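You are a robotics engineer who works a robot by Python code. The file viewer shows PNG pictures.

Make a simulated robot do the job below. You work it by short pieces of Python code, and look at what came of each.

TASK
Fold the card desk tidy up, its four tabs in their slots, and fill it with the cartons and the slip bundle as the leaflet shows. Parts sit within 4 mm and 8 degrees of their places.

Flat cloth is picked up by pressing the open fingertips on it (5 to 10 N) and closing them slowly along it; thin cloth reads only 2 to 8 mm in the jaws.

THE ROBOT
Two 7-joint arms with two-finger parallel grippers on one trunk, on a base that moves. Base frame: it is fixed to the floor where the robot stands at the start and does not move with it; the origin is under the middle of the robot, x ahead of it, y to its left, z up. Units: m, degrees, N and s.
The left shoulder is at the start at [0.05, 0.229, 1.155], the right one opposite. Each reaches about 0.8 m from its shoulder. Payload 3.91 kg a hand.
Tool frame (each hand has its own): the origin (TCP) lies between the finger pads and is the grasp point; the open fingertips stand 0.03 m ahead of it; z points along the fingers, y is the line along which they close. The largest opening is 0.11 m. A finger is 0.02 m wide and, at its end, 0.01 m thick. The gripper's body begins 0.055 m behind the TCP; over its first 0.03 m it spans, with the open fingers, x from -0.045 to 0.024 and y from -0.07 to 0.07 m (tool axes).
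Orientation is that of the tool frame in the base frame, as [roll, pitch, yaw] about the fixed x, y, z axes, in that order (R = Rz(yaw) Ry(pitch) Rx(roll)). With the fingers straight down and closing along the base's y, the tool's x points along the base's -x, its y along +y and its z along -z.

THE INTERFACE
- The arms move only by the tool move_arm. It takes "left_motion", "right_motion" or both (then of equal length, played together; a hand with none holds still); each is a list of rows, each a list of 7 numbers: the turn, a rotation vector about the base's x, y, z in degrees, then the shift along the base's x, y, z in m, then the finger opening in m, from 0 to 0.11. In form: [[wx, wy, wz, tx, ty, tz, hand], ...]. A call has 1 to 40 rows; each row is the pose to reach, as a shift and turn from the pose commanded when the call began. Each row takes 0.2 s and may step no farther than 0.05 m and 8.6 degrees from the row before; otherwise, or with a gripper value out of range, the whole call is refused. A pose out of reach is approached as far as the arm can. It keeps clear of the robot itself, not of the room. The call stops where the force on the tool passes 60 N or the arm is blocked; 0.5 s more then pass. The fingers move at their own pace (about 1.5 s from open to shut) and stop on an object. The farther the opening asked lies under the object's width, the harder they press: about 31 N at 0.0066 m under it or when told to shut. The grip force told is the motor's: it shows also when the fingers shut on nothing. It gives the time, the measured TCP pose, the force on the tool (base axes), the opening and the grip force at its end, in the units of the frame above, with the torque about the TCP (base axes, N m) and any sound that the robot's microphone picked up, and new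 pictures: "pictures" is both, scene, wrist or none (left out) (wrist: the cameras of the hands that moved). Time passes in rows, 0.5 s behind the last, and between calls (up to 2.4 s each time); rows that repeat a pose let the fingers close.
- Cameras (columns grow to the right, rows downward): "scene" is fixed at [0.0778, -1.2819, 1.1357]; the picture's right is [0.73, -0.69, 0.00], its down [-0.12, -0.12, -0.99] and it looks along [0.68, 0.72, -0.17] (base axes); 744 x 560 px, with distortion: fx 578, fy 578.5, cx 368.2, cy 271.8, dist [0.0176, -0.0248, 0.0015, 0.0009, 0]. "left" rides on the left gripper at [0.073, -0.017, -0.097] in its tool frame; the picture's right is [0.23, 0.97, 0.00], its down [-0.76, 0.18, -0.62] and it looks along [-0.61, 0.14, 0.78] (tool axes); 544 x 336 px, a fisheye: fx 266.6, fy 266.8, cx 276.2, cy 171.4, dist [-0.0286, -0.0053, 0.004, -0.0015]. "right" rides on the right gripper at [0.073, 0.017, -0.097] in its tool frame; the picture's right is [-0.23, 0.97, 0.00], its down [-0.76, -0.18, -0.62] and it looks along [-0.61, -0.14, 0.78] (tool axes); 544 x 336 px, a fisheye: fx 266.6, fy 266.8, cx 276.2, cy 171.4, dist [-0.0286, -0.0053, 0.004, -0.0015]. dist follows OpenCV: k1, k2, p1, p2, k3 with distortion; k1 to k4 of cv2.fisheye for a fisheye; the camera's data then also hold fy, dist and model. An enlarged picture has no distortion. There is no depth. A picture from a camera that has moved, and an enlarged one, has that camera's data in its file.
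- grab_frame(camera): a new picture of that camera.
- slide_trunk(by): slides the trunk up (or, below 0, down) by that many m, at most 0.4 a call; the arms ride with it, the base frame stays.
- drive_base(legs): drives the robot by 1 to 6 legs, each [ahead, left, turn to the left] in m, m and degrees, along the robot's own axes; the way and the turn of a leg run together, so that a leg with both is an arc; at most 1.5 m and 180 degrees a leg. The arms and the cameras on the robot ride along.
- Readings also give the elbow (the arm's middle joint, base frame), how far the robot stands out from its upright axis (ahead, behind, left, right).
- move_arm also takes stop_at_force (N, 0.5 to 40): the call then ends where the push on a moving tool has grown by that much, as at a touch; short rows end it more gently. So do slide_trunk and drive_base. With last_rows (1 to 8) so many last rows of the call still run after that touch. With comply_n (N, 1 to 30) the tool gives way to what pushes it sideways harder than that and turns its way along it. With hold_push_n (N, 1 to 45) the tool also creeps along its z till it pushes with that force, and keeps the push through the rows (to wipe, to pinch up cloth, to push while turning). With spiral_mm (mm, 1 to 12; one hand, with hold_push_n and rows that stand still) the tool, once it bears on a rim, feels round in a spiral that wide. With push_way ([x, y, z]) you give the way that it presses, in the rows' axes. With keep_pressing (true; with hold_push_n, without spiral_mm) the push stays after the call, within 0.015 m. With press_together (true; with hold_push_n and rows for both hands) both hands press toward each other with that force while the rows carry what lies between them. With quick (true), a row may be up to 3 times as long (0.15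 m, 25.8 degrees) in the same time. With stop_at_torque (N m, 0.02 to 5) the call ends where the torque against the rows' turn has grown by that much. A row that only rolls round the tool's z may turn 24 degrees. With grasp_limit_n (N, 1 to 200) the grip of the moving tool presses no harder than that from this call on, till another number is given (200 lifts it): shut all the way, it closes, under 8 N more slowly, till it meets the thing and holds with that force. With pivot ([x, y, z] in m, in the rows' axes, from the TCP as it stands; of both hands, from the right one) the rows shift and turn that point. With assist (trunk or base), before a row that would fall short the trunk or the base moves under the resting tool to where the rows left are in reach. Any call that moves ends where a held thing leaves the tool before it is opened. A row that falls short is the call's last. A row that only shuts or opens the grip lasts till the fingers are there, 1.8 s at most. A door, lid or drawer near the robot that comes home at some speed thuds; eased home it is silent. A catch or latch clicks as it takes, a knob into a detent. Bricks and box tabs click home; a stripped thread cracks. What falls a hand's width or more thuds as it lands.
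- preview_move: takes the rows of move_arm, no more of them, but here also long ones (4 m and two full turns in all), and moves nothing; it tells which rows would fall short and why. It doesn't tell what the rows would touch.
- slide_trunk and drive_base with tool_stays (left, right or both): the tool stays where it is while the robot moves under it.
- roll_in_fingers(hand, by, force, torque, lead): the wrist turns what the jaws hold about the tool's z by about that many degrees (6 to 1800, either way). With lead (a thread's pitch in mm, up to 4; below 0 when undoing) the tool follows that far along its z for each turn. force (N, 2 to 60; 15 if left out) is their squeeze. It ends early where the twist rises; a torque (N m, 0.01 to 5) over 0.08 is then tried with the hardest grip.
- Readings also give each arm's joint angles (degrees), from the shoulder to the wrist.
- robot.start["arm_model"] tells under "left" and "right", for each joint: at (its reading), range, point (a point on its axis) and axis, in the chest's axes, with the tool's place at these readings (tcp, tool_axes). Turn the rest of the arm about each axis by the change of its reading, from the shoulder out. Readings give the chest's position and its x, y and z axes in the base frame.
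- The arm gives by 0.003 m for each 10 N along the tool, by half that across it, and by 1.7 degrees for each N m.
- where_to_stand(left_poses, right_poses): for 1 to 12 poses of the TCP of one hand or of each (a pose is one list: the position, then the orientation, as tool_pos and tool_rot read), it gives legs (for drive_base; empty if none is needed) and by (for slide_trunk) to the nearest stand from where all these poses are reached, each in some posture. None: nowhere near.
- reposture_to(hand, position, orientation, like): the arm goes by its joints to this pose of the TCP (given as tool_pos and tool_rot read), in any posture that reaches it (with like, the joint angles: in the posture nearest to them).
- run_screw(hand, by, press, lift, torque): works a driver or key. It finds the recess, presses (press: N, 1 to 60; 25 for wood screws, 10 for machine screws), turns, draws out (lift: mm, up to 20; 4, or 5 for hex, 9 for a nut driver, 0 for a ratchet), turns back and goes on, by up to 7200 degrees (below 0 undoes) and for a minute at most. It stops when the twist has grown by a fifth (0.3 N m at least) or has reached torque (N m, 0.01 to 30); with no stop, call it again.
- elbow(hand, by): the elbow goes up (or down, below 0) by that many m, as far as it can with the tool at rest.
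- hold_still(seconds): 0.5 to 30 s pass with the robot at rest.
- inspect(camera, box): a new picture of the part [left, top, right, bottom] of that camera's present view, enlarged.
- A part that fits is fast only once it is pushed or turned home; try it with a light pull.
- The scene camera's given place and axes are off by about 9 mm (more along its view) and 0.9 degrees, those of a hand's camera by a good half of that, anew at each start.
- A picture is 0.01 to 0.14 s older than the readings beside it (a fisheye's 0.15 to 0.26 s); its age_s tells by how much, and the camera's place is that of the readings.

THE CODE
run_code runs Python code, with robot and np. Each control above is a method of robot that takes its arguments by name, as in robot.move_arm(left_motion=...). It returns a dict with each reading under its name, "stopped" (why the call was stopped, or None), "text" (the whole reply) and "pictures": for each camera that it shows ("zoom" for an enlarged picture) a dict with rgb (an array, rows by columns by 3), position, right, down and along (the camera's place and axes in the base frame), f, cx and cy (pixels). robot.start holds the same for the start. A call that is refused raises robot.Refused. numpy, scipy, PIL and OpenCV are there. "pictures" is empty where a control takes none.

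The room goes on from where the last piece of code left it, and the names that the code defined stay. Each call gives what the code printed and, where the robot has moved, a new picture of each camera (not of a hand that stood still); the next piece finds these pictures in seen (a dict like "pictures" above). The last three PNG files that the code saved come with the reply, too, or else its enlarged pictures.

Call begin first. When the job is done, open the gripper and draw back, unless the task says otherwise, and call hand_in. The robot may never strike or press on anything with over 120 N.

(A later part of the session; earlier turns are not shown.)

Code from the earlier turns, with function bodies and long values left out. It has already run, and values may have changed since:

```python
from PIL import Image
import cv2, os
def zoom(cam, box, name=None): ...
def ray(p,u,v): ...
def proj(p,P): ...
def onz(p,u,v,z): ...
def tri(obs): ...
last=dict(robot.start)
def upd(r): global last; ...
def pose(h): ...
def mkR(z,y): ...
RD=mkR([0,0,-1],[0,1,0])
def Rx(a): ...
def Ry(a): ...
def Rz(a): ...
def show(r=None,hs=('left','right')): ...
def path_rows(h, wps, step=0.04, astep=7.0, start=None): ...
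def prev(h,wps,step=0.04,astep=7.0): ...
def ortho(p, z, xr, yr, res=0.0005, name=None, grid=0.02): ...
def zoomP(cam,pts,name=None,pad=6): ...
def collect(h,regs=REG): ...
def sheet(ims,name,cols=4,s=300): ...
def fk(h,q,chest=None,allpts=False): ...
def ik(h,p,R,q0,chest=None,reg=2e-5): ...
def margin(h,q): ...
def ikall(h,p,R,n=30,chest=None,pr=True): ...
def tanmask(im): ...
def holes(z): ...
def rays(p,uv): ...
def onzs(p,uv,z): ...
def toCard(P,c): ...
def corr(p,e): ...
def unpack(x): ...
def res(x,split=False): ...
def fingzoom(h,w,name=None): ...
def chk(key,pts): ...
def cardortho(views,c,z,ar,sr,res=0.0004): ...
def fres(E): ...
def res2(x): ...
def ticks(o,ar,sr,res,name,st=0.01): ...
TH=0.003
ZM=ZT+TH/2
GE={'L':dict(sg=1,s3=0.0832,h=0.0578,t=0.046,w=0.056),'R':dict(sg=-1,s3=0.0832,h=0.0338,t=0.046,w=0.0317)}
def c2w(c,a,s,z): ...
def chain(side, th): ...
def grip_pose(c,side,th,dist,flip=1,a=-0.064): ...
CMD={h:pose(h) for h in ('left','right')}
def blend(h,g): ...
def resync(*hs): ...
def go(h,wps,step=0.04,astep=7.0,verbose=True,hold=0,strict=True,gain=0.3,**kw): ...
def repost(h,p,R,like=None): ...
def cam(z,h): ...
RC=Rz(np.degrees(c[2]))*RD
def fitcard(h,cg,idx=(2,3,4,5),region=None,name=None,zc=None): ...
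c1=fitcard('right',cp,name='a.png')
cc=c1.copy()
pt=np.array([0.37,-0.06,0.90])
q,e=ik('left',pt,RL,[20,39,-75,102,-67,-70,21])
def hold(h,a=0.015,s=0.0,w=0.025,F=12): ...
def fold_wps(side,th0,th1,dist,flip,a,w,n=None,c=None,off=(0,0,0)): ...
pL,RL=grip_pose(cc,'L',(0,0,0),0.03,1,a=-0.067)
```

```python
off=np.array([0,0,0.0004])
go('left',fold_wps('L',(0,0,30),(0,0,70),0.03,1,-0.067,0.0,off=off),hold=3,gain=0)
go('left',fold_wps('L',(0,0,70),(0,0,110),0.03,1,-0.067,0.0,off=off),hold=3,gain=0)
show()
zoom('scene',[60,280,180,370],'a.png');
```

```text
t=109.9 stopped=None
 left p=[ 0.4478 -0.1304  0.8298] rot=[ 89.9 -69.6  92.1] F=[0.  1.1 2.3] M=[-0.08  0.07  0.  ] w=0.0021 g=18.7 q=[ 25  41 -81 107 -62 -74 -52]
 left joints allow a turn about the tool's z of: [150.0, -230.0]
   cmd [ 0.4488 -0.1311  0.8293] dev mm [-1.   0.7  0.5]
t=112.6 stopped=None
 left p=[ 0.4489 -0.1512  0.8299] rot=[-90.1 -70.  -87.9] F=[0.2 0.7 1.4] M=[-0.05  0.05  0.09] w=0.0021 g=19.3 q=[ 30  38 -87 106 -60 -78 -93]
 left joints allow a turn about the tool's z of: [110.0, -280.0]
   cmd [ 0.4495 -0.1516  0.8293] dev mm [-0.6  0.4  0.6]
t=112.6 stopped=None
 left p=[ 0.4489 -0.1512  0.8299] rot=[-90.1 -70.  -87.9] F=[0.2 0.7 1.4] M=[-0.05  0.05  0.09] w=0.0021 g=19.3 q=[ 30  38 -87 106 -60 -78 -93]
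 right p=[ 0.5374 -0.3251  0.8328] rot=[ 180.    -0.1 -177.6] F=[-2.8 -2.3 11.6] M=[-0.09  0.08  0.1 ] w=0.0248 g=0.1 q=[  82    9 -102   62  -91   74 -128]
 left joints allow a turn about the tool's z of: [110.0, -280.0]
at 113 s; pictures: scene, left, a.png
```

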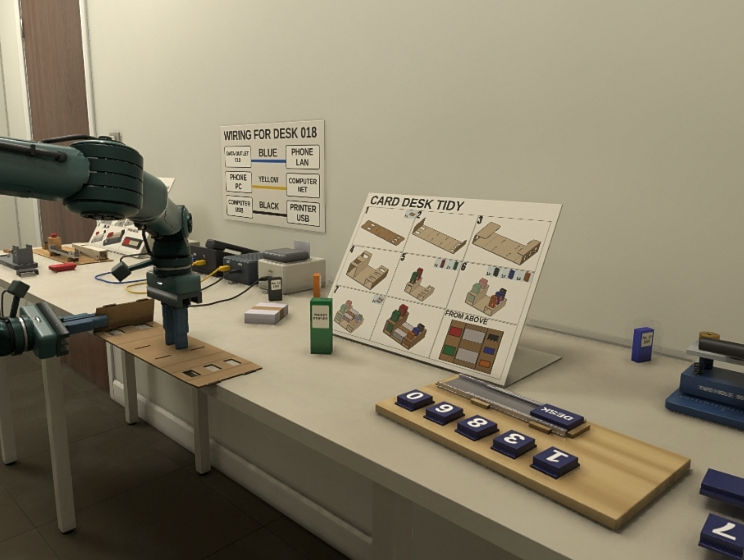

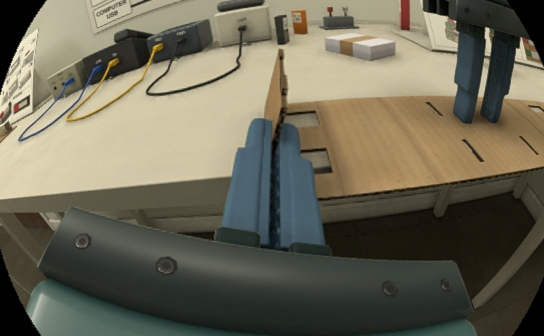

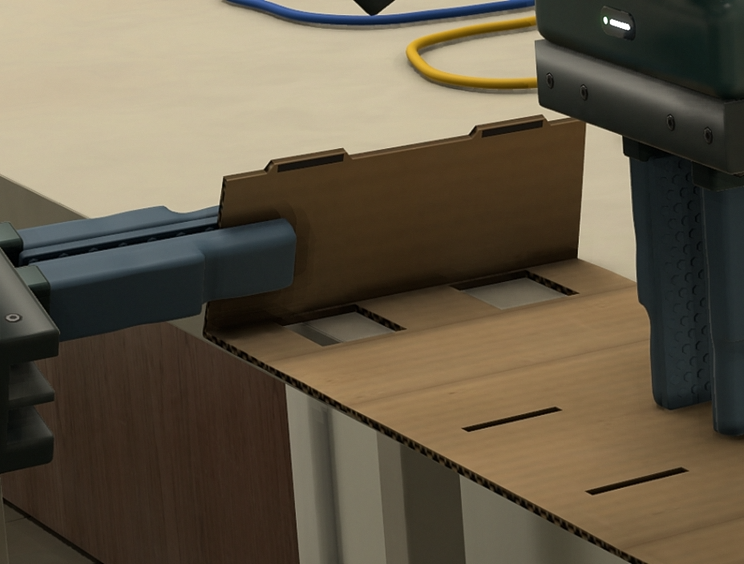

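```python
go('left',fold_wps('L',(0,0,110),(0,0,90),0.03,1,-0.067,0.0,off=off),hold=2,gain=0)
go('left',(None,None,0.022),hold=2)
p,R=grip_pose(cc,'L',(0,0,90),0.03,1,a=-0.115)
go('left',(p,R,0.022),step=0.01,hold=1)
go('left',(None,None,0.10),hold=2)
def overlay(z,side,th,name,c=None,col=(255,0,0)):
    c=cc if c is None else c
    im=z['rgb'].copy(); P,d=chain(side,th)
    pts=[c2w(c,-0.06,0,ZM)]+[c2w(c,a,s,zz) for (s,zz),a in zip(P,(-0.06,-0.06,-0.06,-0.057))]
    for u,v in proj(z,pts): cv2.circle(im,(int(round(u)),int(round(v))),3,col,1)
    Image.fromarray(im).save(name)
def endview(h,side,name,th=None):
    sg=GE[side]['sg']
    z=cam(zoomP(h,[c2w(cc,-0.06,sg*s,zz) for s in (0.07,0.22) for zz in (0.80,0.87)],name),h)
    if th is not None: overlay(z,side,th,name)
    return z
def onplane(z,u,v,a=-0.06,c=None):
    c=cc if c is None else c
    o,d=ray(z,u,v); n=np.array([np.cos(c[2]),np.sin(c[2]),0]); P=o+d*((c2w(c,a,0,0)-o)@n)/(d@n)
    return np.array([toCard(P,c)[1],P[2]-ZM])
ze=endview('left','L','a.png',(0,0,90))
```

```text
t=114.1 stopped=None
 left p=[ 0.449  -0.1416  0.8304] rot=[  -7.4  -89.9 -170.5] F=[1.7 1.2 1. ] M=[0.01 0.1  0.04] w=0.0021 g=19.7 q=[ 27  40 -83 107 -61 -76 -73]
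 left joints allow a turn about the tool's z of: [130.0, -260.0]
   cmd [ 0.4492 -0.1414  0.8311] dev mm [-0.2 -0.2 -0.7]
t=115.3 stopped=None
 left p=[ 0.4491 -0.1429  0.8314] rot=[  -3.2  -89.8 -174.7] F=[-0.8  0.3 -1.4] M=[ 0.02  0.01 -0.01] w=0.0219 g=0.0 q=[ 27  39 -83 107 -61 -76 -73]
 left joints allow a turn about the tool's z of: [130.0, -260.0]
   cmd [ 0.4491 -0.1418  0.8312] dev mm [-0.  -1.1  0.2]
t=116.8 stopped=None
 left p=[ 0.4008 -0.1415  0.8298] rot=[  -8.5  -89.8 -169.4] F=[ 0.3 -0.5 -0.2] M=[ 0.01  0.03 -0.01] w=0.0219 g=0.0 q=[ 23  41 -86 112 -66 -82 -74]
 left joints allow a turn about the tool's z of: [120.0, -250.0]
   cmd [ 0.4011 -0.1426  0.8304] dev mm [-0.3  1.1 -0.6]
t=118.5 stopped=None
 left p=[ 0.401  -0.1417  0.8303] rot=[ 56.8 -89.7 124.8] F=[-0.5 -0.1  0.3] M=[ 0.03 -0.02  0.  ] w=0.0997 g=0.0 q=[ 23  42 -86 112 -66 -81 -74]
 left joints allow a turn about the tool's z of: [120.0, -250.0]
   cmd [ 0.401  -0.1423  0.8304] dev mm [-0.   0.6 -0.1]
at 119 s; pictures: scene, left, a.png
```

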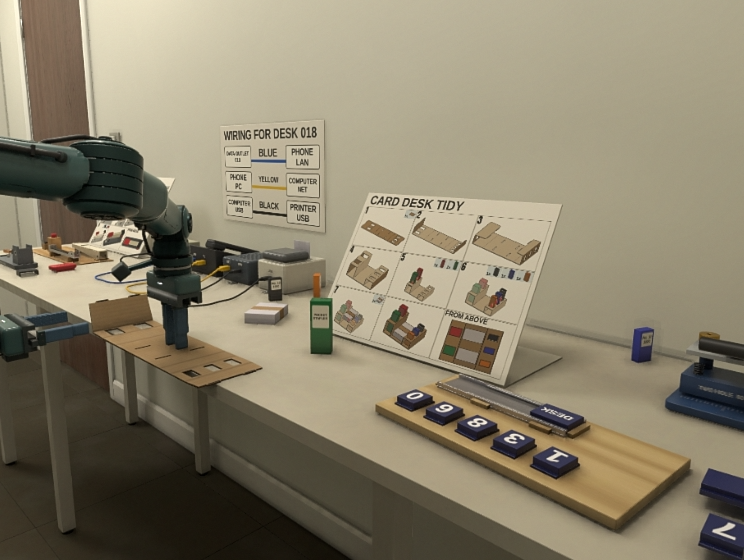

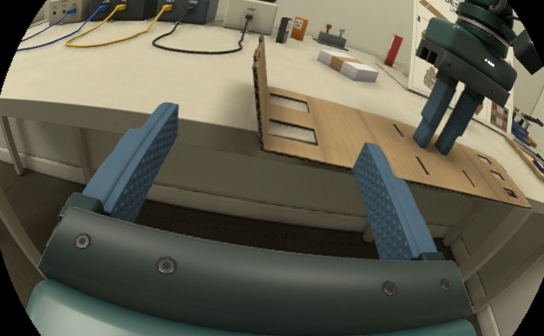

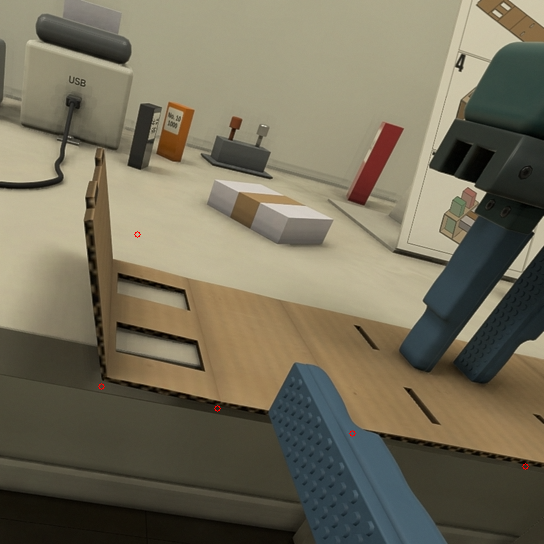

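```python
A=onplane(ze,104,379);B=onplane(ze,88,222,-0.057); print(A,B,np.linalg.norm(B-A),np.degrees(np.arctan2((B-A)[1],(B-A)[0])))
print(onplane(ze,217,404),onplane(ze,526,462))
```

```text
[0.1864 0.0033] [0.2022 0.056 ] 0.05497495726402258 73.30557193798548
[0.1417 0.0018] [0.0011 0.0021]
at 119 s; pictures: none, as the robot has not moved
```

```python
def regrip(h,side,th,dist,flip,a,w=0.024,off=(0,0,0),lim=20):
    p,R=grip_pose(cc,side,th,dist,flip,a=-0.105); go(h,(p+off,R,w),hold=3,verbose=False)
    while abs(last[h+'_gripper_width']-w)>0.002: go(h,(None,None,w),verbose=False)
    p,R=grip_pose(cc,side,th,dist,flip,a=a); r=go(h,(p+off,R,w),step=0.004,stop_at_force=3,hold=2,verbose=False)
    if r['stopped']: show(r); raise RuntimeError('touched')
    go(h,(None,None,0.0),hold=4,grasp_limit_n=lim,gain=0)
def release(h,w=0.022,back=0.05):
    go(h,(None,None,w),hold=2,verbose=False,gain=0)
    p,R=CMD[h]; go(h,(p-R.apply([0,0,back]),R,w),step=0.01,hold=1,verbose=False)
regrip('left','L',(0,0,73),0.03,1,-0.067,off=off)
go('left',fold_wps('L',(0,0,73),(0,0,120),0.03,1,-0.067,0.0,off=off),hold=3,gain=0)
go('left',fold_wps('L',(0,0,120),(0,0,130),0.03,1,-0.067,0.0,off=off),hold=5,gain=0)
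go('left',fold_wps('L',(0,0,130),(0,0,92),0.03,1,-0.067,0.0,off=off),hold=3,gain=0)
release('left')
go('left',(None,None,0.10),hold=2,verbose=False)
ze=endview('left','L','a.png',(0,0,90))
```

```text
t=126.0 stopped=None
 left p=[ 0.4504 -0.1318  0.83  ] rot=[ 89.9 -73.   92.2] F=[-1.3  0.1 -0.5] M=[0.02 0.06 0.01] w=0.0023 g=18.6 q=[ 26  41 -82 107 -62 -74 -55]
 left joints allow a turn about the tool's z of: [150.0, -240.0]
   cmd [ 0.4492 -0.1323  0.8297] dev mm [1.2 0.5 0.3]
t=129.1 stopped=None
 left p=[ 0.4493 -0.1552  0.8288] rot=[-90.  -59.6 -87.8] F=[-2.3  4.6  2.3] M=[0.11 0.01 0.11] w=0.0023 g=19.7 q=[  32   37  -88  105  -59  -80 -103]
 left joints allow a turn about the tool's z of: [100.0, -290.0]
   cmd [ 0.4497 -0.1564  0.8271] dev mm [-0.4  1.2  1.7]
t=130.8 stopped=None
 left p=[ 0.4499 -0.1597  0.824 ] rot=[-89.8 -49.6 -87.8] F=[-0.2  3.9  2.2] M=[0.   0.15 0.12] w=0.0023 g=19.0 q=[  32   36  -90  104  -59  -80 -112]
 left joints allow a turn about the tool's z of: [90.0, -300.0]
   cmd [ 0.4498 -0.1607  0.8241] dev mm [ 0.1  1.  -0.1]
t=133.5 stopped=None
 left p=[ 0.449  -0.1429  0.8318] rot=[-88.4 -87.6 -89.4] F=[ 1.3  1.9 -0.7] M=[ 0.04 -0.01  0.09] w=0.0023 g=18.9 q=[ 28  39 -84 107 -61 -77 -75]
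 left joints allow a turn about the tool's z of: [130.0, -260.0]
   cmd [ 0.4492 -0.1424  0.8311] dev mm [-0.2 -0.5  0.7]
at 138 s; pictures: scene, left, a.png
```

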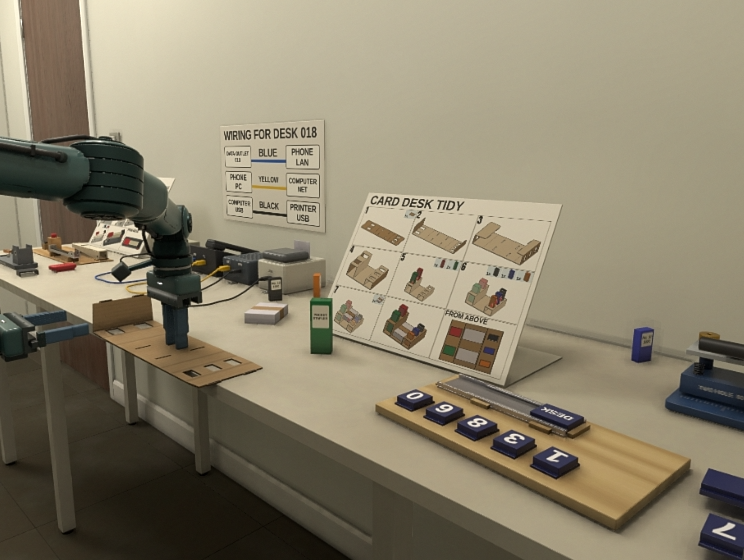

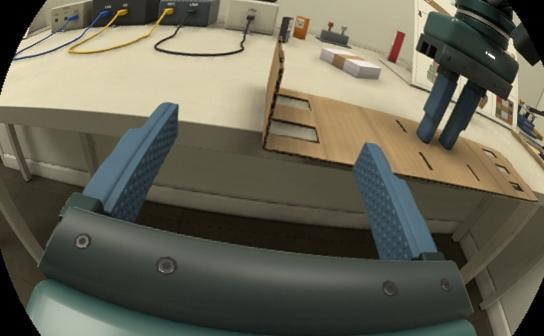

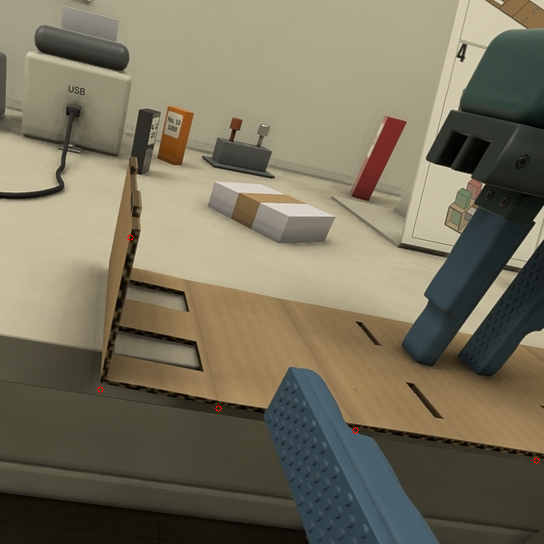

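```python
QV=[100,66,-93,115,-83,95,-134]
def unhold(h):
    p,R=CMD[h]; go(h,(p+[0,0,0.02],R,None),step=0.005,verbose=False)
    go(h,(np.r_[CMD[h][0][:2],0.93],R,None),verbose=False)
def park_v(h):
    sg=1 if h=='left' else -1
    go(h,[(np.r_[CMD[h][0][:2],max(0.97,CMD[h][0][2])],None,None),([0.38,-0.293+sg*0.30,1.02],RD,None)],verbose=False)
def to_vertical(h):
    sg=1 if h=='left' else -1
    p,R=CMD[h]; go(h,[([0.385,p[1],p[2]],R,0.03),([0.375,-0.293+sg*0.24,0.90],R,0.03)],verbose=False)
    pt=np.array([0.38,-0.293+sg*0.30,1.02]); q,e=ik(h,pt,RD,QV); repost(h,pt,RD,q)
def to_level(h,R,j7):
    sg=1 if h=='left' else -1
    pt=np.array([0.38,-0.293+sg*0.24,0.90]); q,e=ik(h,pt,R,[14,60,-75,130,-66,-76,j7]); print(q.round(),e); repost(h,pt,R,q)
to_vertical('left')
unhold('right')
go('right',([0.51,-0.335,0.91],RC,0.11),hold=3)
c2=fitcard('right',cc)
go('right',(None,None,0.03),verbose=False)
park_v('right')
go('left',[([0.42,-0.2,1.0],RD,0.11),([0.51,-0.32,0.95],RC,0.11),([0.51,-0.32,0.91],RC,0.11)],hold=3)
c3=fitcard('left',cc)
```

```text
t=144.1 stopped=None
 left p=[0.379  0.0066 1.0214] rot=[180.    0.2 179.8] F=[-0.1 -0.4  0. ] M=[ 0.02  0.03 -0.02] w=0.0303 g=0.0 q=[  95   70  -86  120  -84   97 -130]
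t=147.4 stopped=None
 right p=[ 0.5089 -0.3361  0.906 ] rot=[-180.     0.3 -177.8] F=[-0.3 -0.8  0.2] M=[0.04 0.03 0.04] w=0.1097 g=0.0 q=[  88   16  -99   78  -90   80 -120]
 right joints allow a turn about the tool's z of: [290.0, -50.0]
   cmd [ 0.5097 -0.3353  0.9088] dev mm [-0.8 -0.8 -2.8]
card [ 0.5235 -0.3242] 2.22 n 3 res 0.19
t=154.4 stopped=None
 left p=[ 0.5106 -0.3172  0.9093] rot=[ 179.8   -0.2 -177.4] F=[ 0.9 -0.9 -0.6] M=[ 0.03 -0.02  0.02] w=0.1101 g=0.1 q=[  83    4  -93   67  -95   84 -114]
 left joints allow a turn about the tool's z of: [50.0, -290.0]
   cmd [ 0.5102 -0.3192  0.9098] dev mm [ 0.4  2.  -0.5]
card [ 0.5246 -0.3254] 2.23 n 4 res 0.28
at 154 s; pictures: scene, right, left, 230_zoom.png, 235_zoom.png
```

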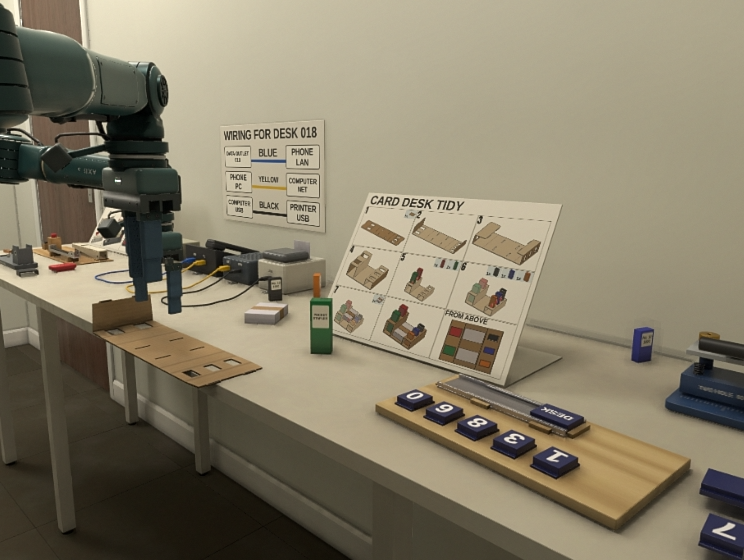

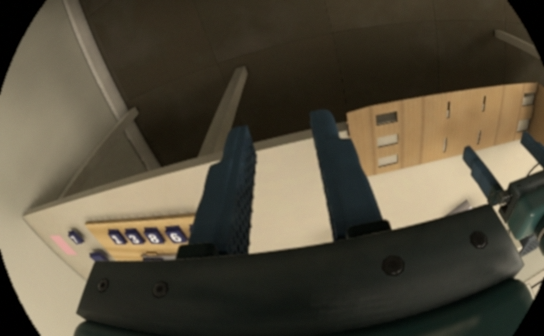

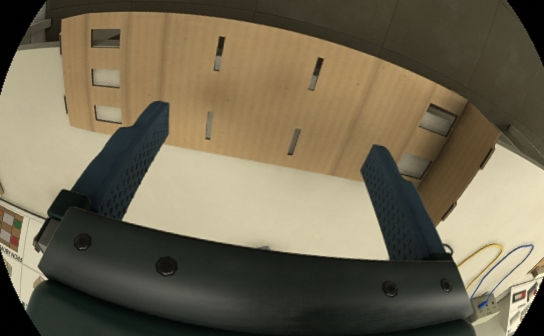

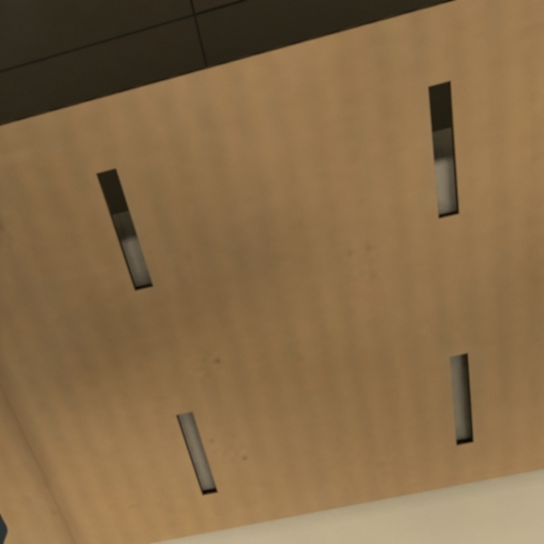

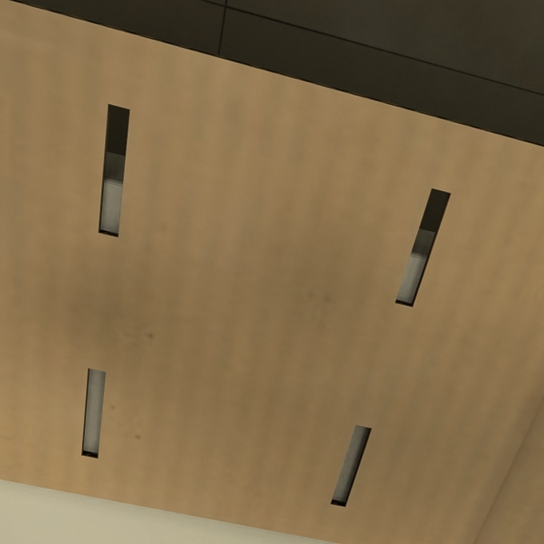

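```python
ZT=0.7998; ZM=ZT+TH/2
cc=(c2+c3)/2; cc[3]=0.8027
hold('left')
pR,RR=grip_pose(cc,'R',(0,0,0),0.0235,1,a=-0.105)
to_level('right',RR,25)
go('right',[(pR+[-0.01,0,0.04],RR,0.025),(pR,RR,0.025)],hold=2)
prev('right',[grip_pose(cc,'R',(0,0,0),0.0235,1,a=-0.065)+(0.02,)]+fold_wps('R',(0,0,0),(0,0,128),0.0235,1,-0.065,0.0))
zoom('right',[190,60,370,220],'a.png');
```

```text
t=160.3 stopped=None
 left p=[ 0.5388 -0.3253  0.8328] rot=[ 180.     0.  -177.8] F=[-2.1  2.2 11.7] M=[0.05 0.06 0.01] w=0.0248 g=0.1 q=[  76   -4  -96   48  -97   77 -125]
 left joints allow a turn about the tool's z of: [40.0, -300.0]
   cmd [ 0.5388 -0.3253  0.8328] dev mm [0. 0. 0.]
[ 15.  66. -76. 128. -68. -70.  24.] 1.1821286686769186e-06
t=165.2 stopped=None
 right p=[ 0.3803 -0.5326  0.9005] rot=[-90.    0.  -87.9] F=[-0.2 -0.2 -0.1] M=[ 0.02 -0.05  0.01] w=0.0306 g=0.1 q=[ 12  65 -72 128 -68 -69  22]
t=166.4 stopped=None
 right p=[ 0.4259 -0.5142  0.8007] rot=[-89.9   0.  -87.9] F=[0.6 0.1 0.4] M=[-0.01  0.02 -0.03] w=0.0243 g=0.1 q=[ 15  50 -74 103 -75 -65  32]
 right joints allow a turn about the tool's z of: [140.0, -210.0]
   cmd [ 0.4263 -0.5149  0.8011] dev mm [-0.4  0.7 -0.4]
every row is in reach
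at 166 s; pictures: scene, right, left, a.png
```

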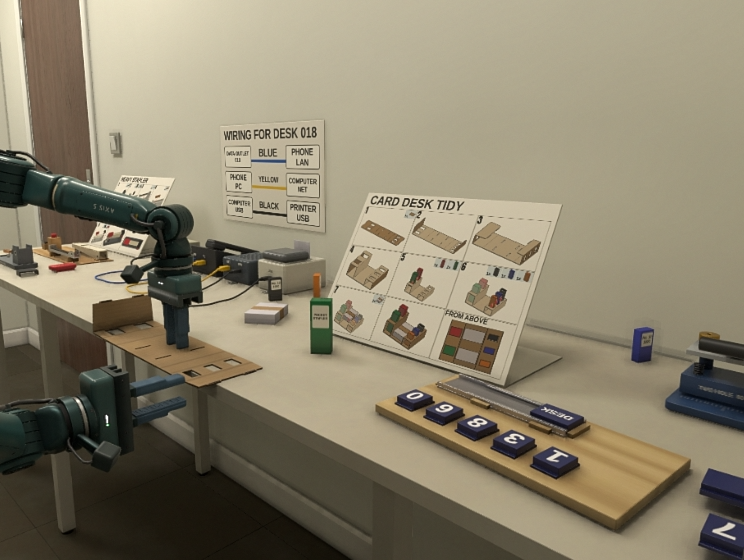

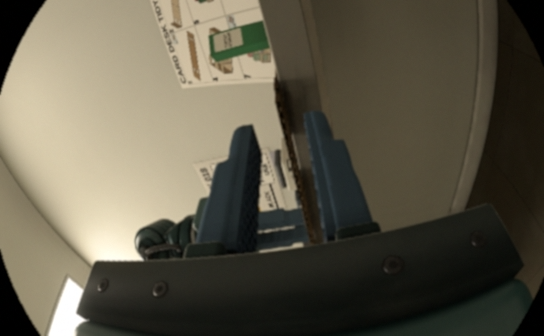

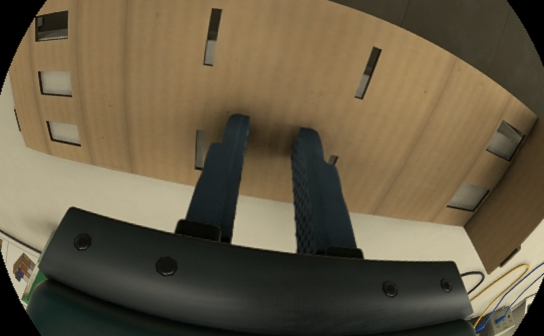

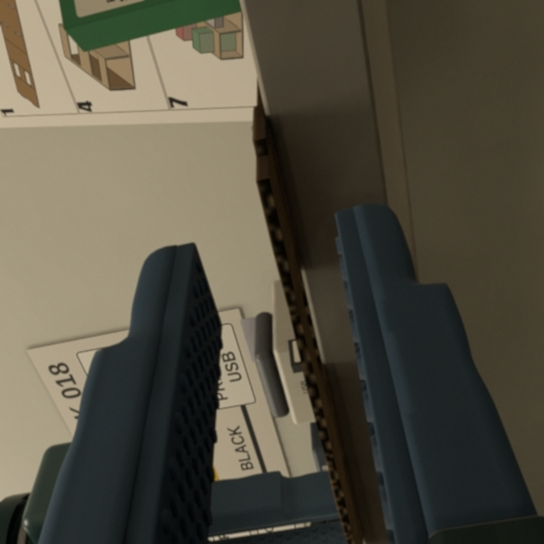

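```python
regrip('right','R',(0,0,0),0.0235,1,-0.066,w=0.02)
go('right',fold_wps('R',(0,0,0),(0,0,55),0.0235,1,-0.066,0.0),hold=3,gain=0)
go('right',fold_wps('R',(0,0,55),(0,0,110),0.0235,1,-0.066,0.0),hold=3,gain=0)
zoom('scene',[150,320,270,410],'a.png');
```

```text
t=172.2 stopped=None
 right p=[ 0.4666 -0.5144  0.8015] rot=[-90.    0.  -87.5] F=[-1.  -2.8  1.6] M=[0.01 0.   0.05] w=0.0025 g=18.9 q=[ 19  47 -73  98 -73 -60  33]
 right joints allow a turn about the tool's z of: [140.0, -210.0]
   cmd [ 0.4658 -0.5138  0.8013] dev mm [ 0.8 -0.6  0.2]
t=175.7 stopped=None
 right p=[ 0.4642 -0.5035  0.8205] rot=[-90.4 -54.8 -87.6] F=[-0.1 -2.3  2.1] M=[ 0.08  0.05 -0.02] w=0.0025 g=18.9 q=[ 23  48 -77 102 -67 -63 -26]
 right joints allow a turn about the tool's z of: [200.0, -150.0]
   cmd [ 0.465  -0.5037  0.8206] dev mm [-0.8  0.2 -0.1]
t=179.2 stopped=None
 right p=[ 0.4639 -0.4821  0.8231] rot=[ 90.1 -69.9  91.9] F=[-1.3 -2.3  2.9] M=[ 0.07 -0.03 -0.05] w=0.0025 g=18.8 q=[ 30  46 -86 102 -64 -68 -82]
 right joints allow a turn about the tool's z of: [260.0, -110.0]
   cmd [ 0.4642 -0.4822  0.8234] dev mm [-0.3  0.1 -0.3]
at 179 s; pictures: scene, right, a.png
```

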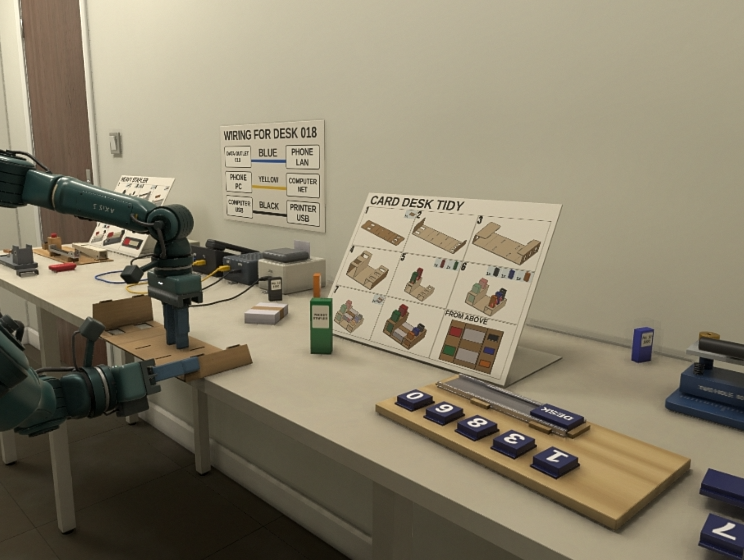

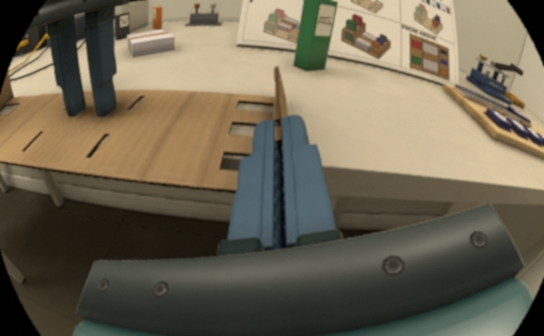

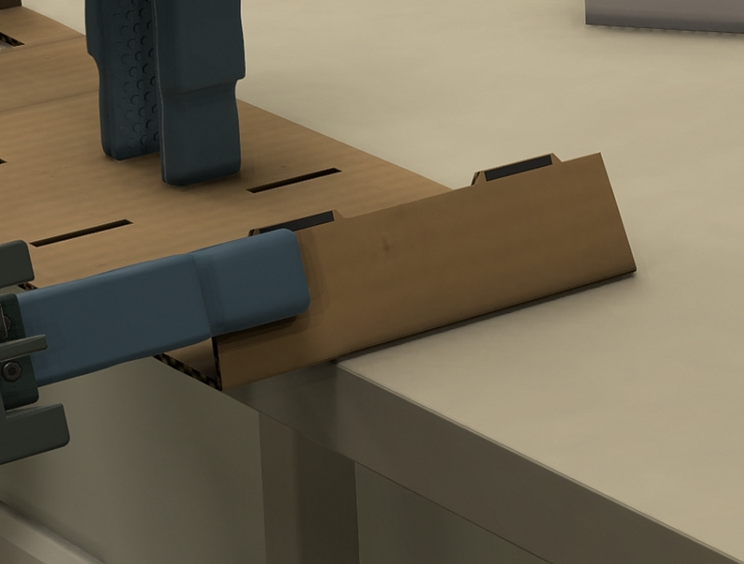

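```python
go('right',fold_wps('R',(0,0,110),(0,0,120),0.0235,1,-0.066,0.0),hold=3,gain=0)
r=go('right',fold_wps('R',(0,0,120),(0,0,127),0.0235,1,-0.066,0.0,n=5),hold=3,gain=0,stop_at_force=6)
if not r['stopped']:
    go('right',fold_wps('R',(0,0,127),(0,0,90),0.0235,1,-0.066,0.0),hold=3,gain=0)
    release('right')
    go('right',(None,None,0.10),hold=2,verbose=False)
    ze=endview('right','R','a.png',(0,0,90))
```

```text
t=180.5 stopped=None
 right p=[ 0.4637 -0.4799  0.8221] rot=[ 89.9 -60.   91.9] F=[-0.5 -2.4  1.7] M=[-0.01  0.   -0.01] w=0.0025 g=19.0 q=[ 30  45 -86 102 -64 -69 -92]
 right joints allow a turn about the tool's z of: [270.0, -100.0]
   cmd [ 0.464  -0.4785  0.8217] dev mm [-0.3 -1.4  0.4]
t=182.3 stopped=None
 right p=[ 0.4637 -0.4778  0.8206] rot=[ 90.2 -52.9  91.9] F=[ 0.  -2.9  2. ] M=[ 0.03 -0.01 -0.05] w=0.0025 g=19.0 q=[ 31  45 -87 102 -64 -70 -99]
 right joints allow a turn about the tool's z of: [280.0, -80.0]
   cmd [ 0.4639 -0.4761  0.8201] dev mm [-0.2 -1.7  0.5]
t=185.4 stopped=None
 right p=[ 0.4644 -0.4917  0.8242] rot=[-154.3  -89.8  -23.5] F=[0.6 2.5 0.3] M=[0.03 0.08 0.02] w=0.0025 g=18.9 q=[ 27  47 -82 103 -65 -66 -62]
 right joints allow a turn about the tool's z of: [240.0, -120.0]
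   cmd [ 0.4645 -0.4902  0.8248] dev mm [-0.1 -1.5 -0.6]
at 190 s; pictures: scene, right, a.png
```

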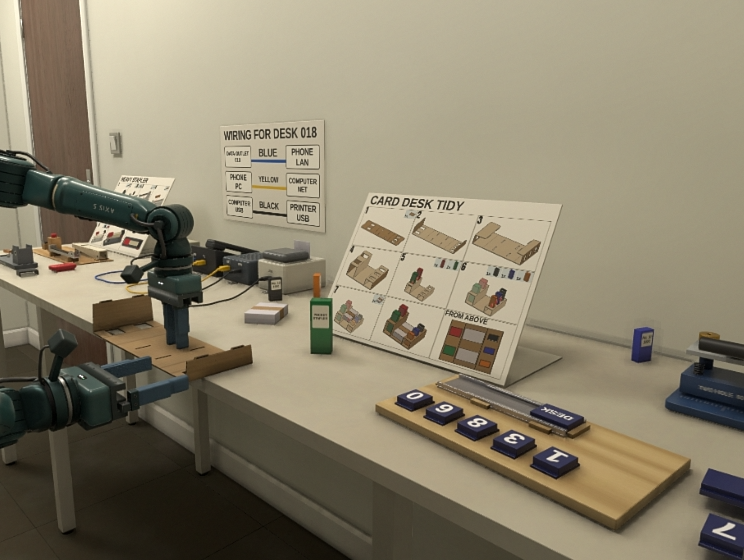

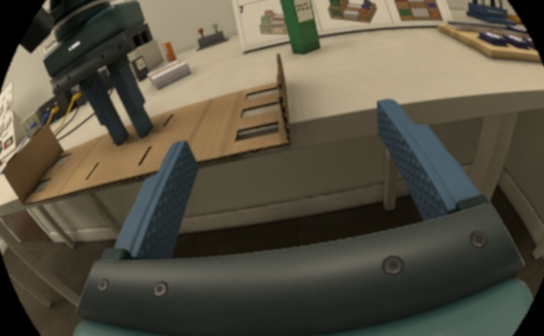

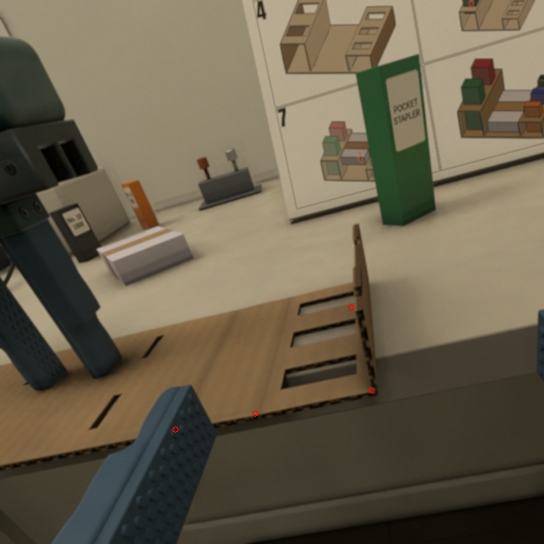

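```python
z=cam(zoomP('right',[c2w(cc,-0.06,-s,zz) for s in (0.14,0.18) for zz in (0.797,0.84)],'a.png'),'right')
A=onplane(ze,374,392);B=onplane(ze,361,314,-0.057); print(A,B,np.linalg.norm(B-A),np.degrees(np.arctan2((B-A)[1],-(B-A)[0])))
print(proj(z,[c2w(cc,-0.06,-0.163,ZM),c2w(cc,-0.057,-0.163,ZM+0.0317)]))
```

```text
[-0.1639 -0.0012] [-0.1656  0.0286] 0.029848443814626577 86.70833719227281
[[367.7624 425.389 ]
 [299.9434 139.3642]]
at 190 s; pictures: a.png
```

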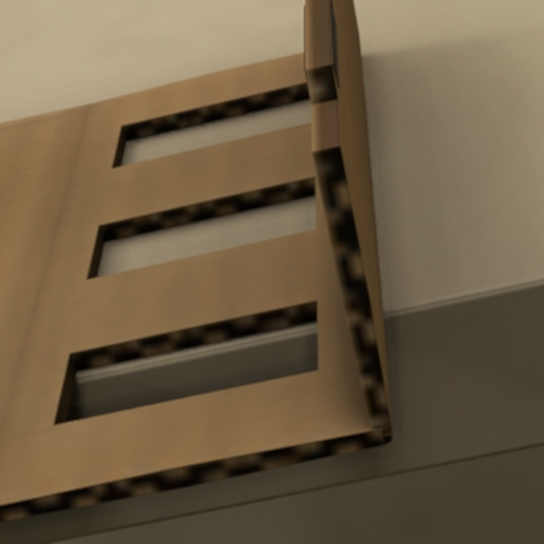

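```python
def rollby(h,deg,w=None):
    p,R=CMD[h]; n=int(np.ceil(abs(deg)/60))
    go(h,[(p,R*Rz(deg*(i+1)/n),w) for i in range(n)],astep=8,hold=1,verbose=False)
    print(np.round(last[h+'_joint angles']))
go('right',(None,None,0.024),hold=1,verbose=False)
rollby('right',180)
regrip('right','R',(0,0,87),0.02,-1,-0.066,w=0.018)
go('right',fold_wps('R',(0,0,87),(0,55,87),0.02,-1,-0.066,0.0),hold=3,gain=0)
go('right',fold_wps('R',(0,55,87),(0,112,87),0.02,-1,-0.066,0.0),hold=3,gain=0)
zoom('scene',[150,320,270,410],'a.png');
```

```text
[ 10.  48. -69. 109. -74. -63. 115.]
t=203.5 stopped=None
 right p=[ 0.4644 -0.4934  0.8206] rot=[83.8 87.  86. ] F=[-1.2 -2.9 -0.9] M=[ 0.   -0.12 -0.06] w=0.0019 g=19.0 q=[ 14  44 -66 102 -72 -58 118]
 right joints allow a turn about the tool's z of: [60.0, -300.0]
   cmd [ 0.4645 -0.4915  0.821 ] dev mm [-0.1 -1.9 -0.4]
t=207.0 stopped=None
 right p=[ 0.4627 -0.4564  0.8514] rot=[-89.7  37.8 -88. ] F=[-2.9 -5.6  2.6] M=[-0.09 -0.03 -0.14] w=0.0019 g=19.1 q=[ 22  43 -73 108 -64 -64  55]
 right joints allow a turn about the tool's z of: [130.0, -260.0]
   cmd [ 0.4631 -0.4549  0.8513] dev mm [-0.4 -1.5  0.1]
t=210.7 stopped=None
 right p=[ 0.4598 -0.4086  0.8383] rot=[-89.9 -19.1 -88. ] F=[1.1 0.3 1.6] M=[-0.04 -0.04 -0.03] w=0.0019 g=18.7 q=[ 28  35 -83 103 -62 -72  -2]
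 right joints allow a turn about the tool's z of: [180.0, -200.0]
   cmd [ 0.4613 -0.4082  0.8374] dev mm [-1.5 -0.4  0.9]
at 211 s; pictures: scene, right, a.png
```

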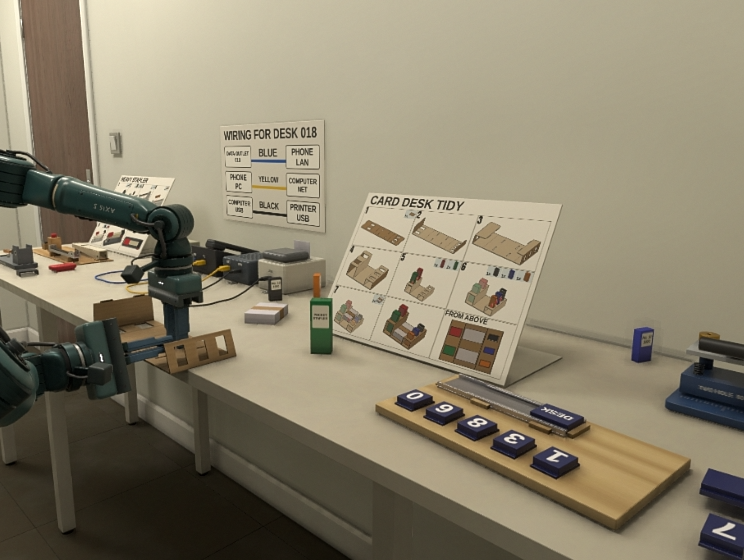

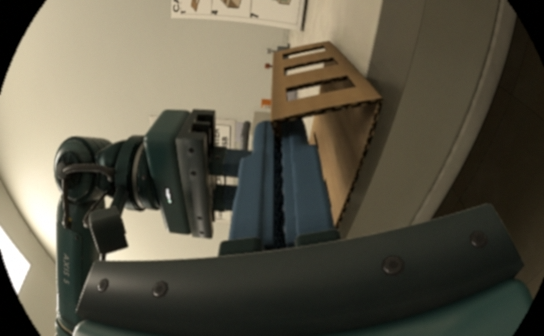

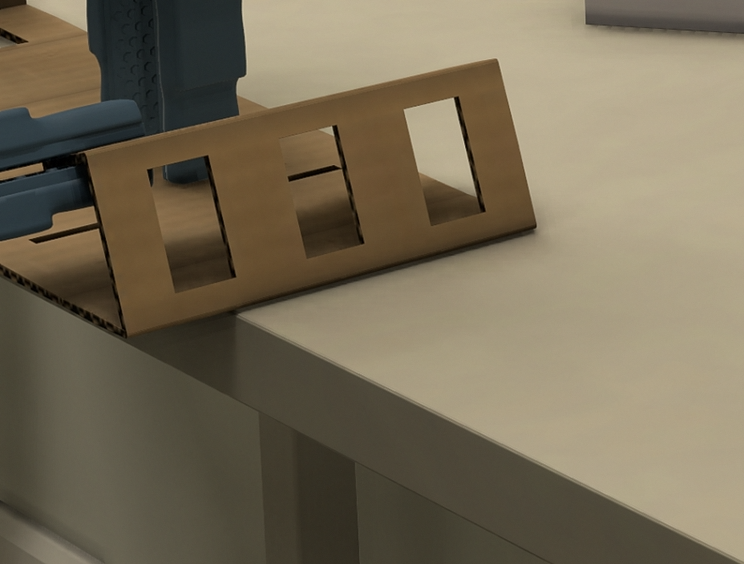

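```python
go('right',fold_wps('R',(0,112,87),(0,76,87),0.02,-1,-0.066,0.0),hold=3,gain=0)
release('right')
go('right',(None,None,0.09),hold=2,verbose=False)
def fitchain(z,side,pts,c=None):
    A=[onplane(z,u,v,a,c) for (u,v),a in zip(pts,[-0.06]*(len(pts)-1)+[-0.057])]
    for x in A: print((x*1000).round(1),end=' ')
    D=np.diff(A,axis=0); print('\nlen',(np.linalg.norm(D,axis=1)*1000).round(1),'dir',(np.degrees(np.arctan2(D[:,1],D[:,0]*GE[side]['sg']))%360).round(1))
def chainview(h,side,th,name,m=0.012):
    P,d=chain(side,th); P=np.array(P); lo=P.min(0)-m; hi=P.max(0)+m
    z=cam(zoomP(h,[c2w(cc,-0.06,s,zz) for s in (lo[0],hi[0]) for zz in (lo[1],hi[1])],name,pad=0),h)
    print('model px',proj(z,[c2w(cc,a,s,zz) for (s,zz),a in zip(P,(-0.06,-0.06,-0.06,-0.057))]).round().tolist())
    return z
ze=chainview('right','R',(0,76,87),'a.png')
```

```text
t=213.2 stopped=None
 right p=[ 0.462  -0.4361  0.8512] rot=[-89.8  16.6 -87.8] F=[-1.3 -0.9  1.3] M=[ 0.01  0.02 -0.02] w=0.0019 g=19.0 q=[ 24  40 -77 107 -63 -67  33]
 right joints allow a turn about the tool's z of: [150.0, -240.0]
   cmd [ 0.4624 -0.4363  0.8518] dev mm [-0.4  0.2 -0.6]
model px [[461.0, 348.0], [403.0, 190.0], [146.0, 264.0], [182.0, 406.0]]
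at 218 s; pictures: scene, right, a.png
```

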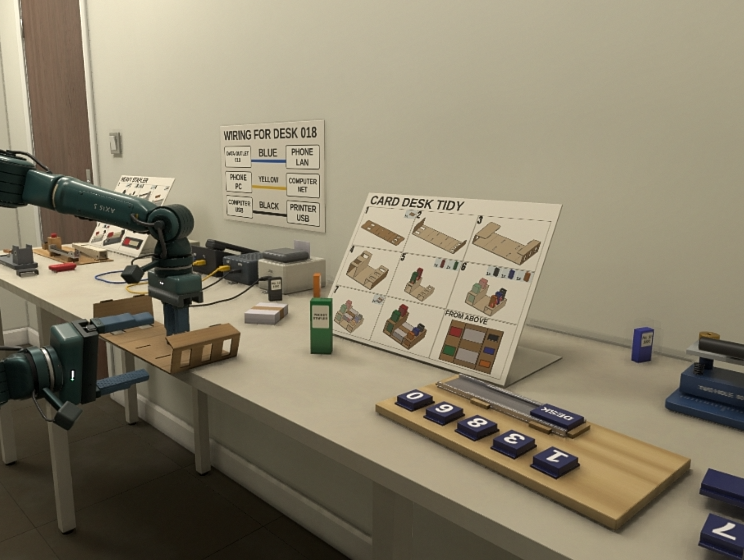

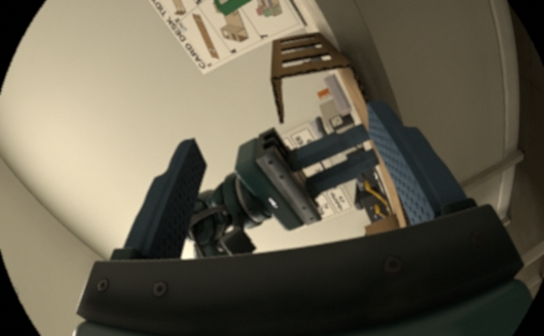

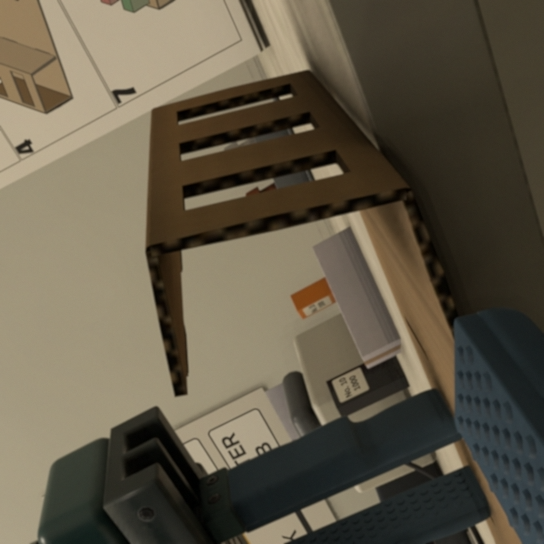

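```python
fitchain(ze,'R',[(409,194),(153,251),(181,394)])
go('right',(None,None,0.03),verbose=False)
# bring the right hand back to its first roll before it changes posture
p,R=CMD['right']; go('right',([0.385,-0.50,0.88],R,0.03),verbose=False)
to_vertical('right')
unhold('left'); park_v('left')
go('right',[([0.42,-0.42,1.0],RD,0.11),([0.51,-0.33,0.96],RC,0.11),([0.51,-0.33,0.92],RC,0.11)],hold=3)
c2=fitcard('right',cc)
```

```text
[-115.8   -0.7] [-129.5   42.3] [-100.5   52.7] 
len [45.1 30.8] dir [ 72.4 160.3]
t=226.0 stopped=None
 right p=[ 0.38   -0.5935  1.0198] rot=[179.8   0.  179.8] F=[-0.2 -0.6  0.7] M=[-0.01  0.01  0.02] w=0.0297 g=0.0 q=[  98   71  -90  120  -84   95 -131]
t=234.4 stopped=None
 right p=[ 0.5123 -0.331   0.9208] rot=[-179.8    0.1 -177.4] F=[-0.1 -0.9  0.8] M=[0.02 0.01 0.  ] w=0.1097 g=0.1 q=[  86   15  -94   77  -93   84 -121]
 right joints allow a turn about the tool's z of: [290.0, -50.0]
   cmd [ 0.5107 -0.3303  0.9202] dev mm [ 1.6 -0.7  0.6]
card [ 0.5249 -0.3238] 1.63 n 3 res 0.18
at 234 s; pictures: scene, right, left, 289_zoom.png
```

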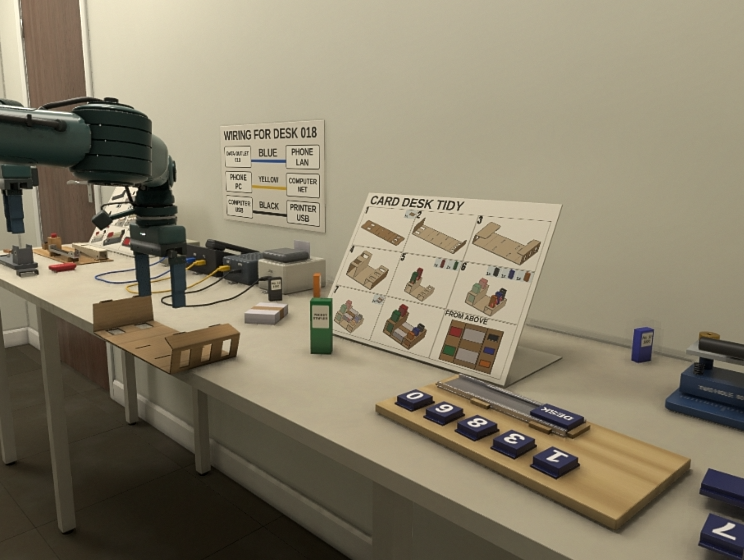

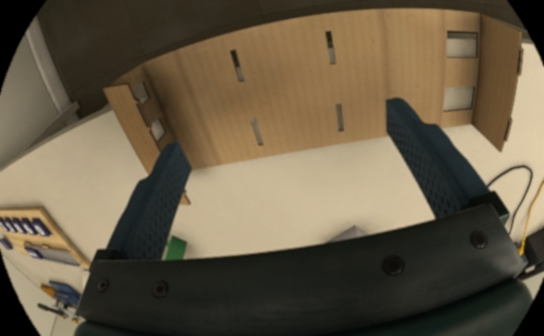

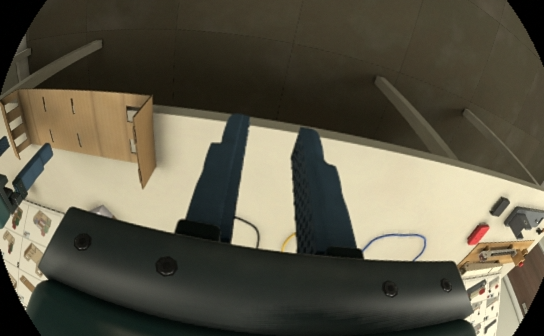

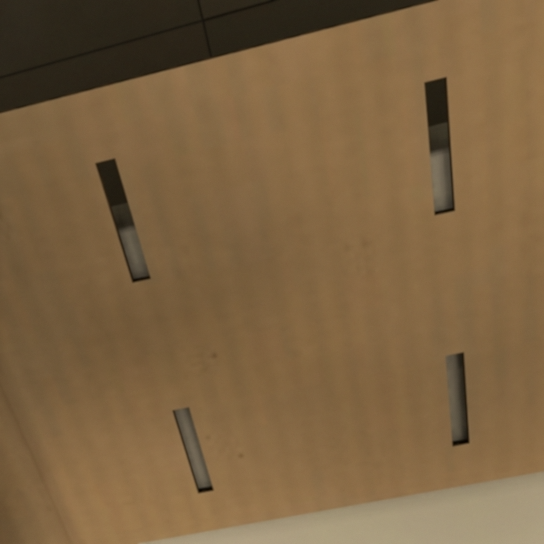

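```python
go('right',([0.52,-0.32,0.90],RC,0.11),hold=3,verbose=False); c3=fitcard('right',cc,name='a.png')
go('right',([0.505,-0.335,0.905],RC,0.11),hold=3,verbose=False); c4=fitcard('right',cc,name='a.png')
cc=(c2+c3+c4)/3; print(cc,np.degrees(cc[2]))
go('right',(None,None,0.02),verbose=False)
hold('right',s=-0.04,w=0.02)
pL,RL=grip_pose(cc,'L',(0,0,92),0.03,-1,a=-0.105)
to_level('left',RL,105)
```

```text
card [ 0.5243 -0.3233] 1.64 n 4 res 0.43
card [ 0.5253 -0.3244] 1.71 n 3 res 0.21
[ 0.5248 -0.3238  0.0289  0.8027] 1.6562639394956589
t=244.8 stopped=None
 right p=[ 0.54   -0.3628  0.8326] rot=[-179.9   -0.1 -178.2] F=[-2.6 -3.  11.9] M=[-0.01  0.07 -0.01] w=0.0196 g=0.0 q=[  77   14  -97   64  -97   76 -130]
 right joints allow a turn about the tool's z of: [300.0, -40.0]
   cmd [ 0.54   -0.3628  0.8326] dev mm [0. 0. 0.]
[ 14.  62. -75. 128. -66. -74. 108.] 9.085104589201138e-07
t=250.2 stopped=None
 left p=[ 0.3797 -0.0524  0.9001] rot=[93.  88.2 94.8] F=[-0.5  0.5  0.1] M=[-0.01 -0.03  0.02] w=0.0245 g=0.1 q=[ 10  62 -71 128 -67 -73 107]
at 250 s; pictures: scene, right, left, a.png
```

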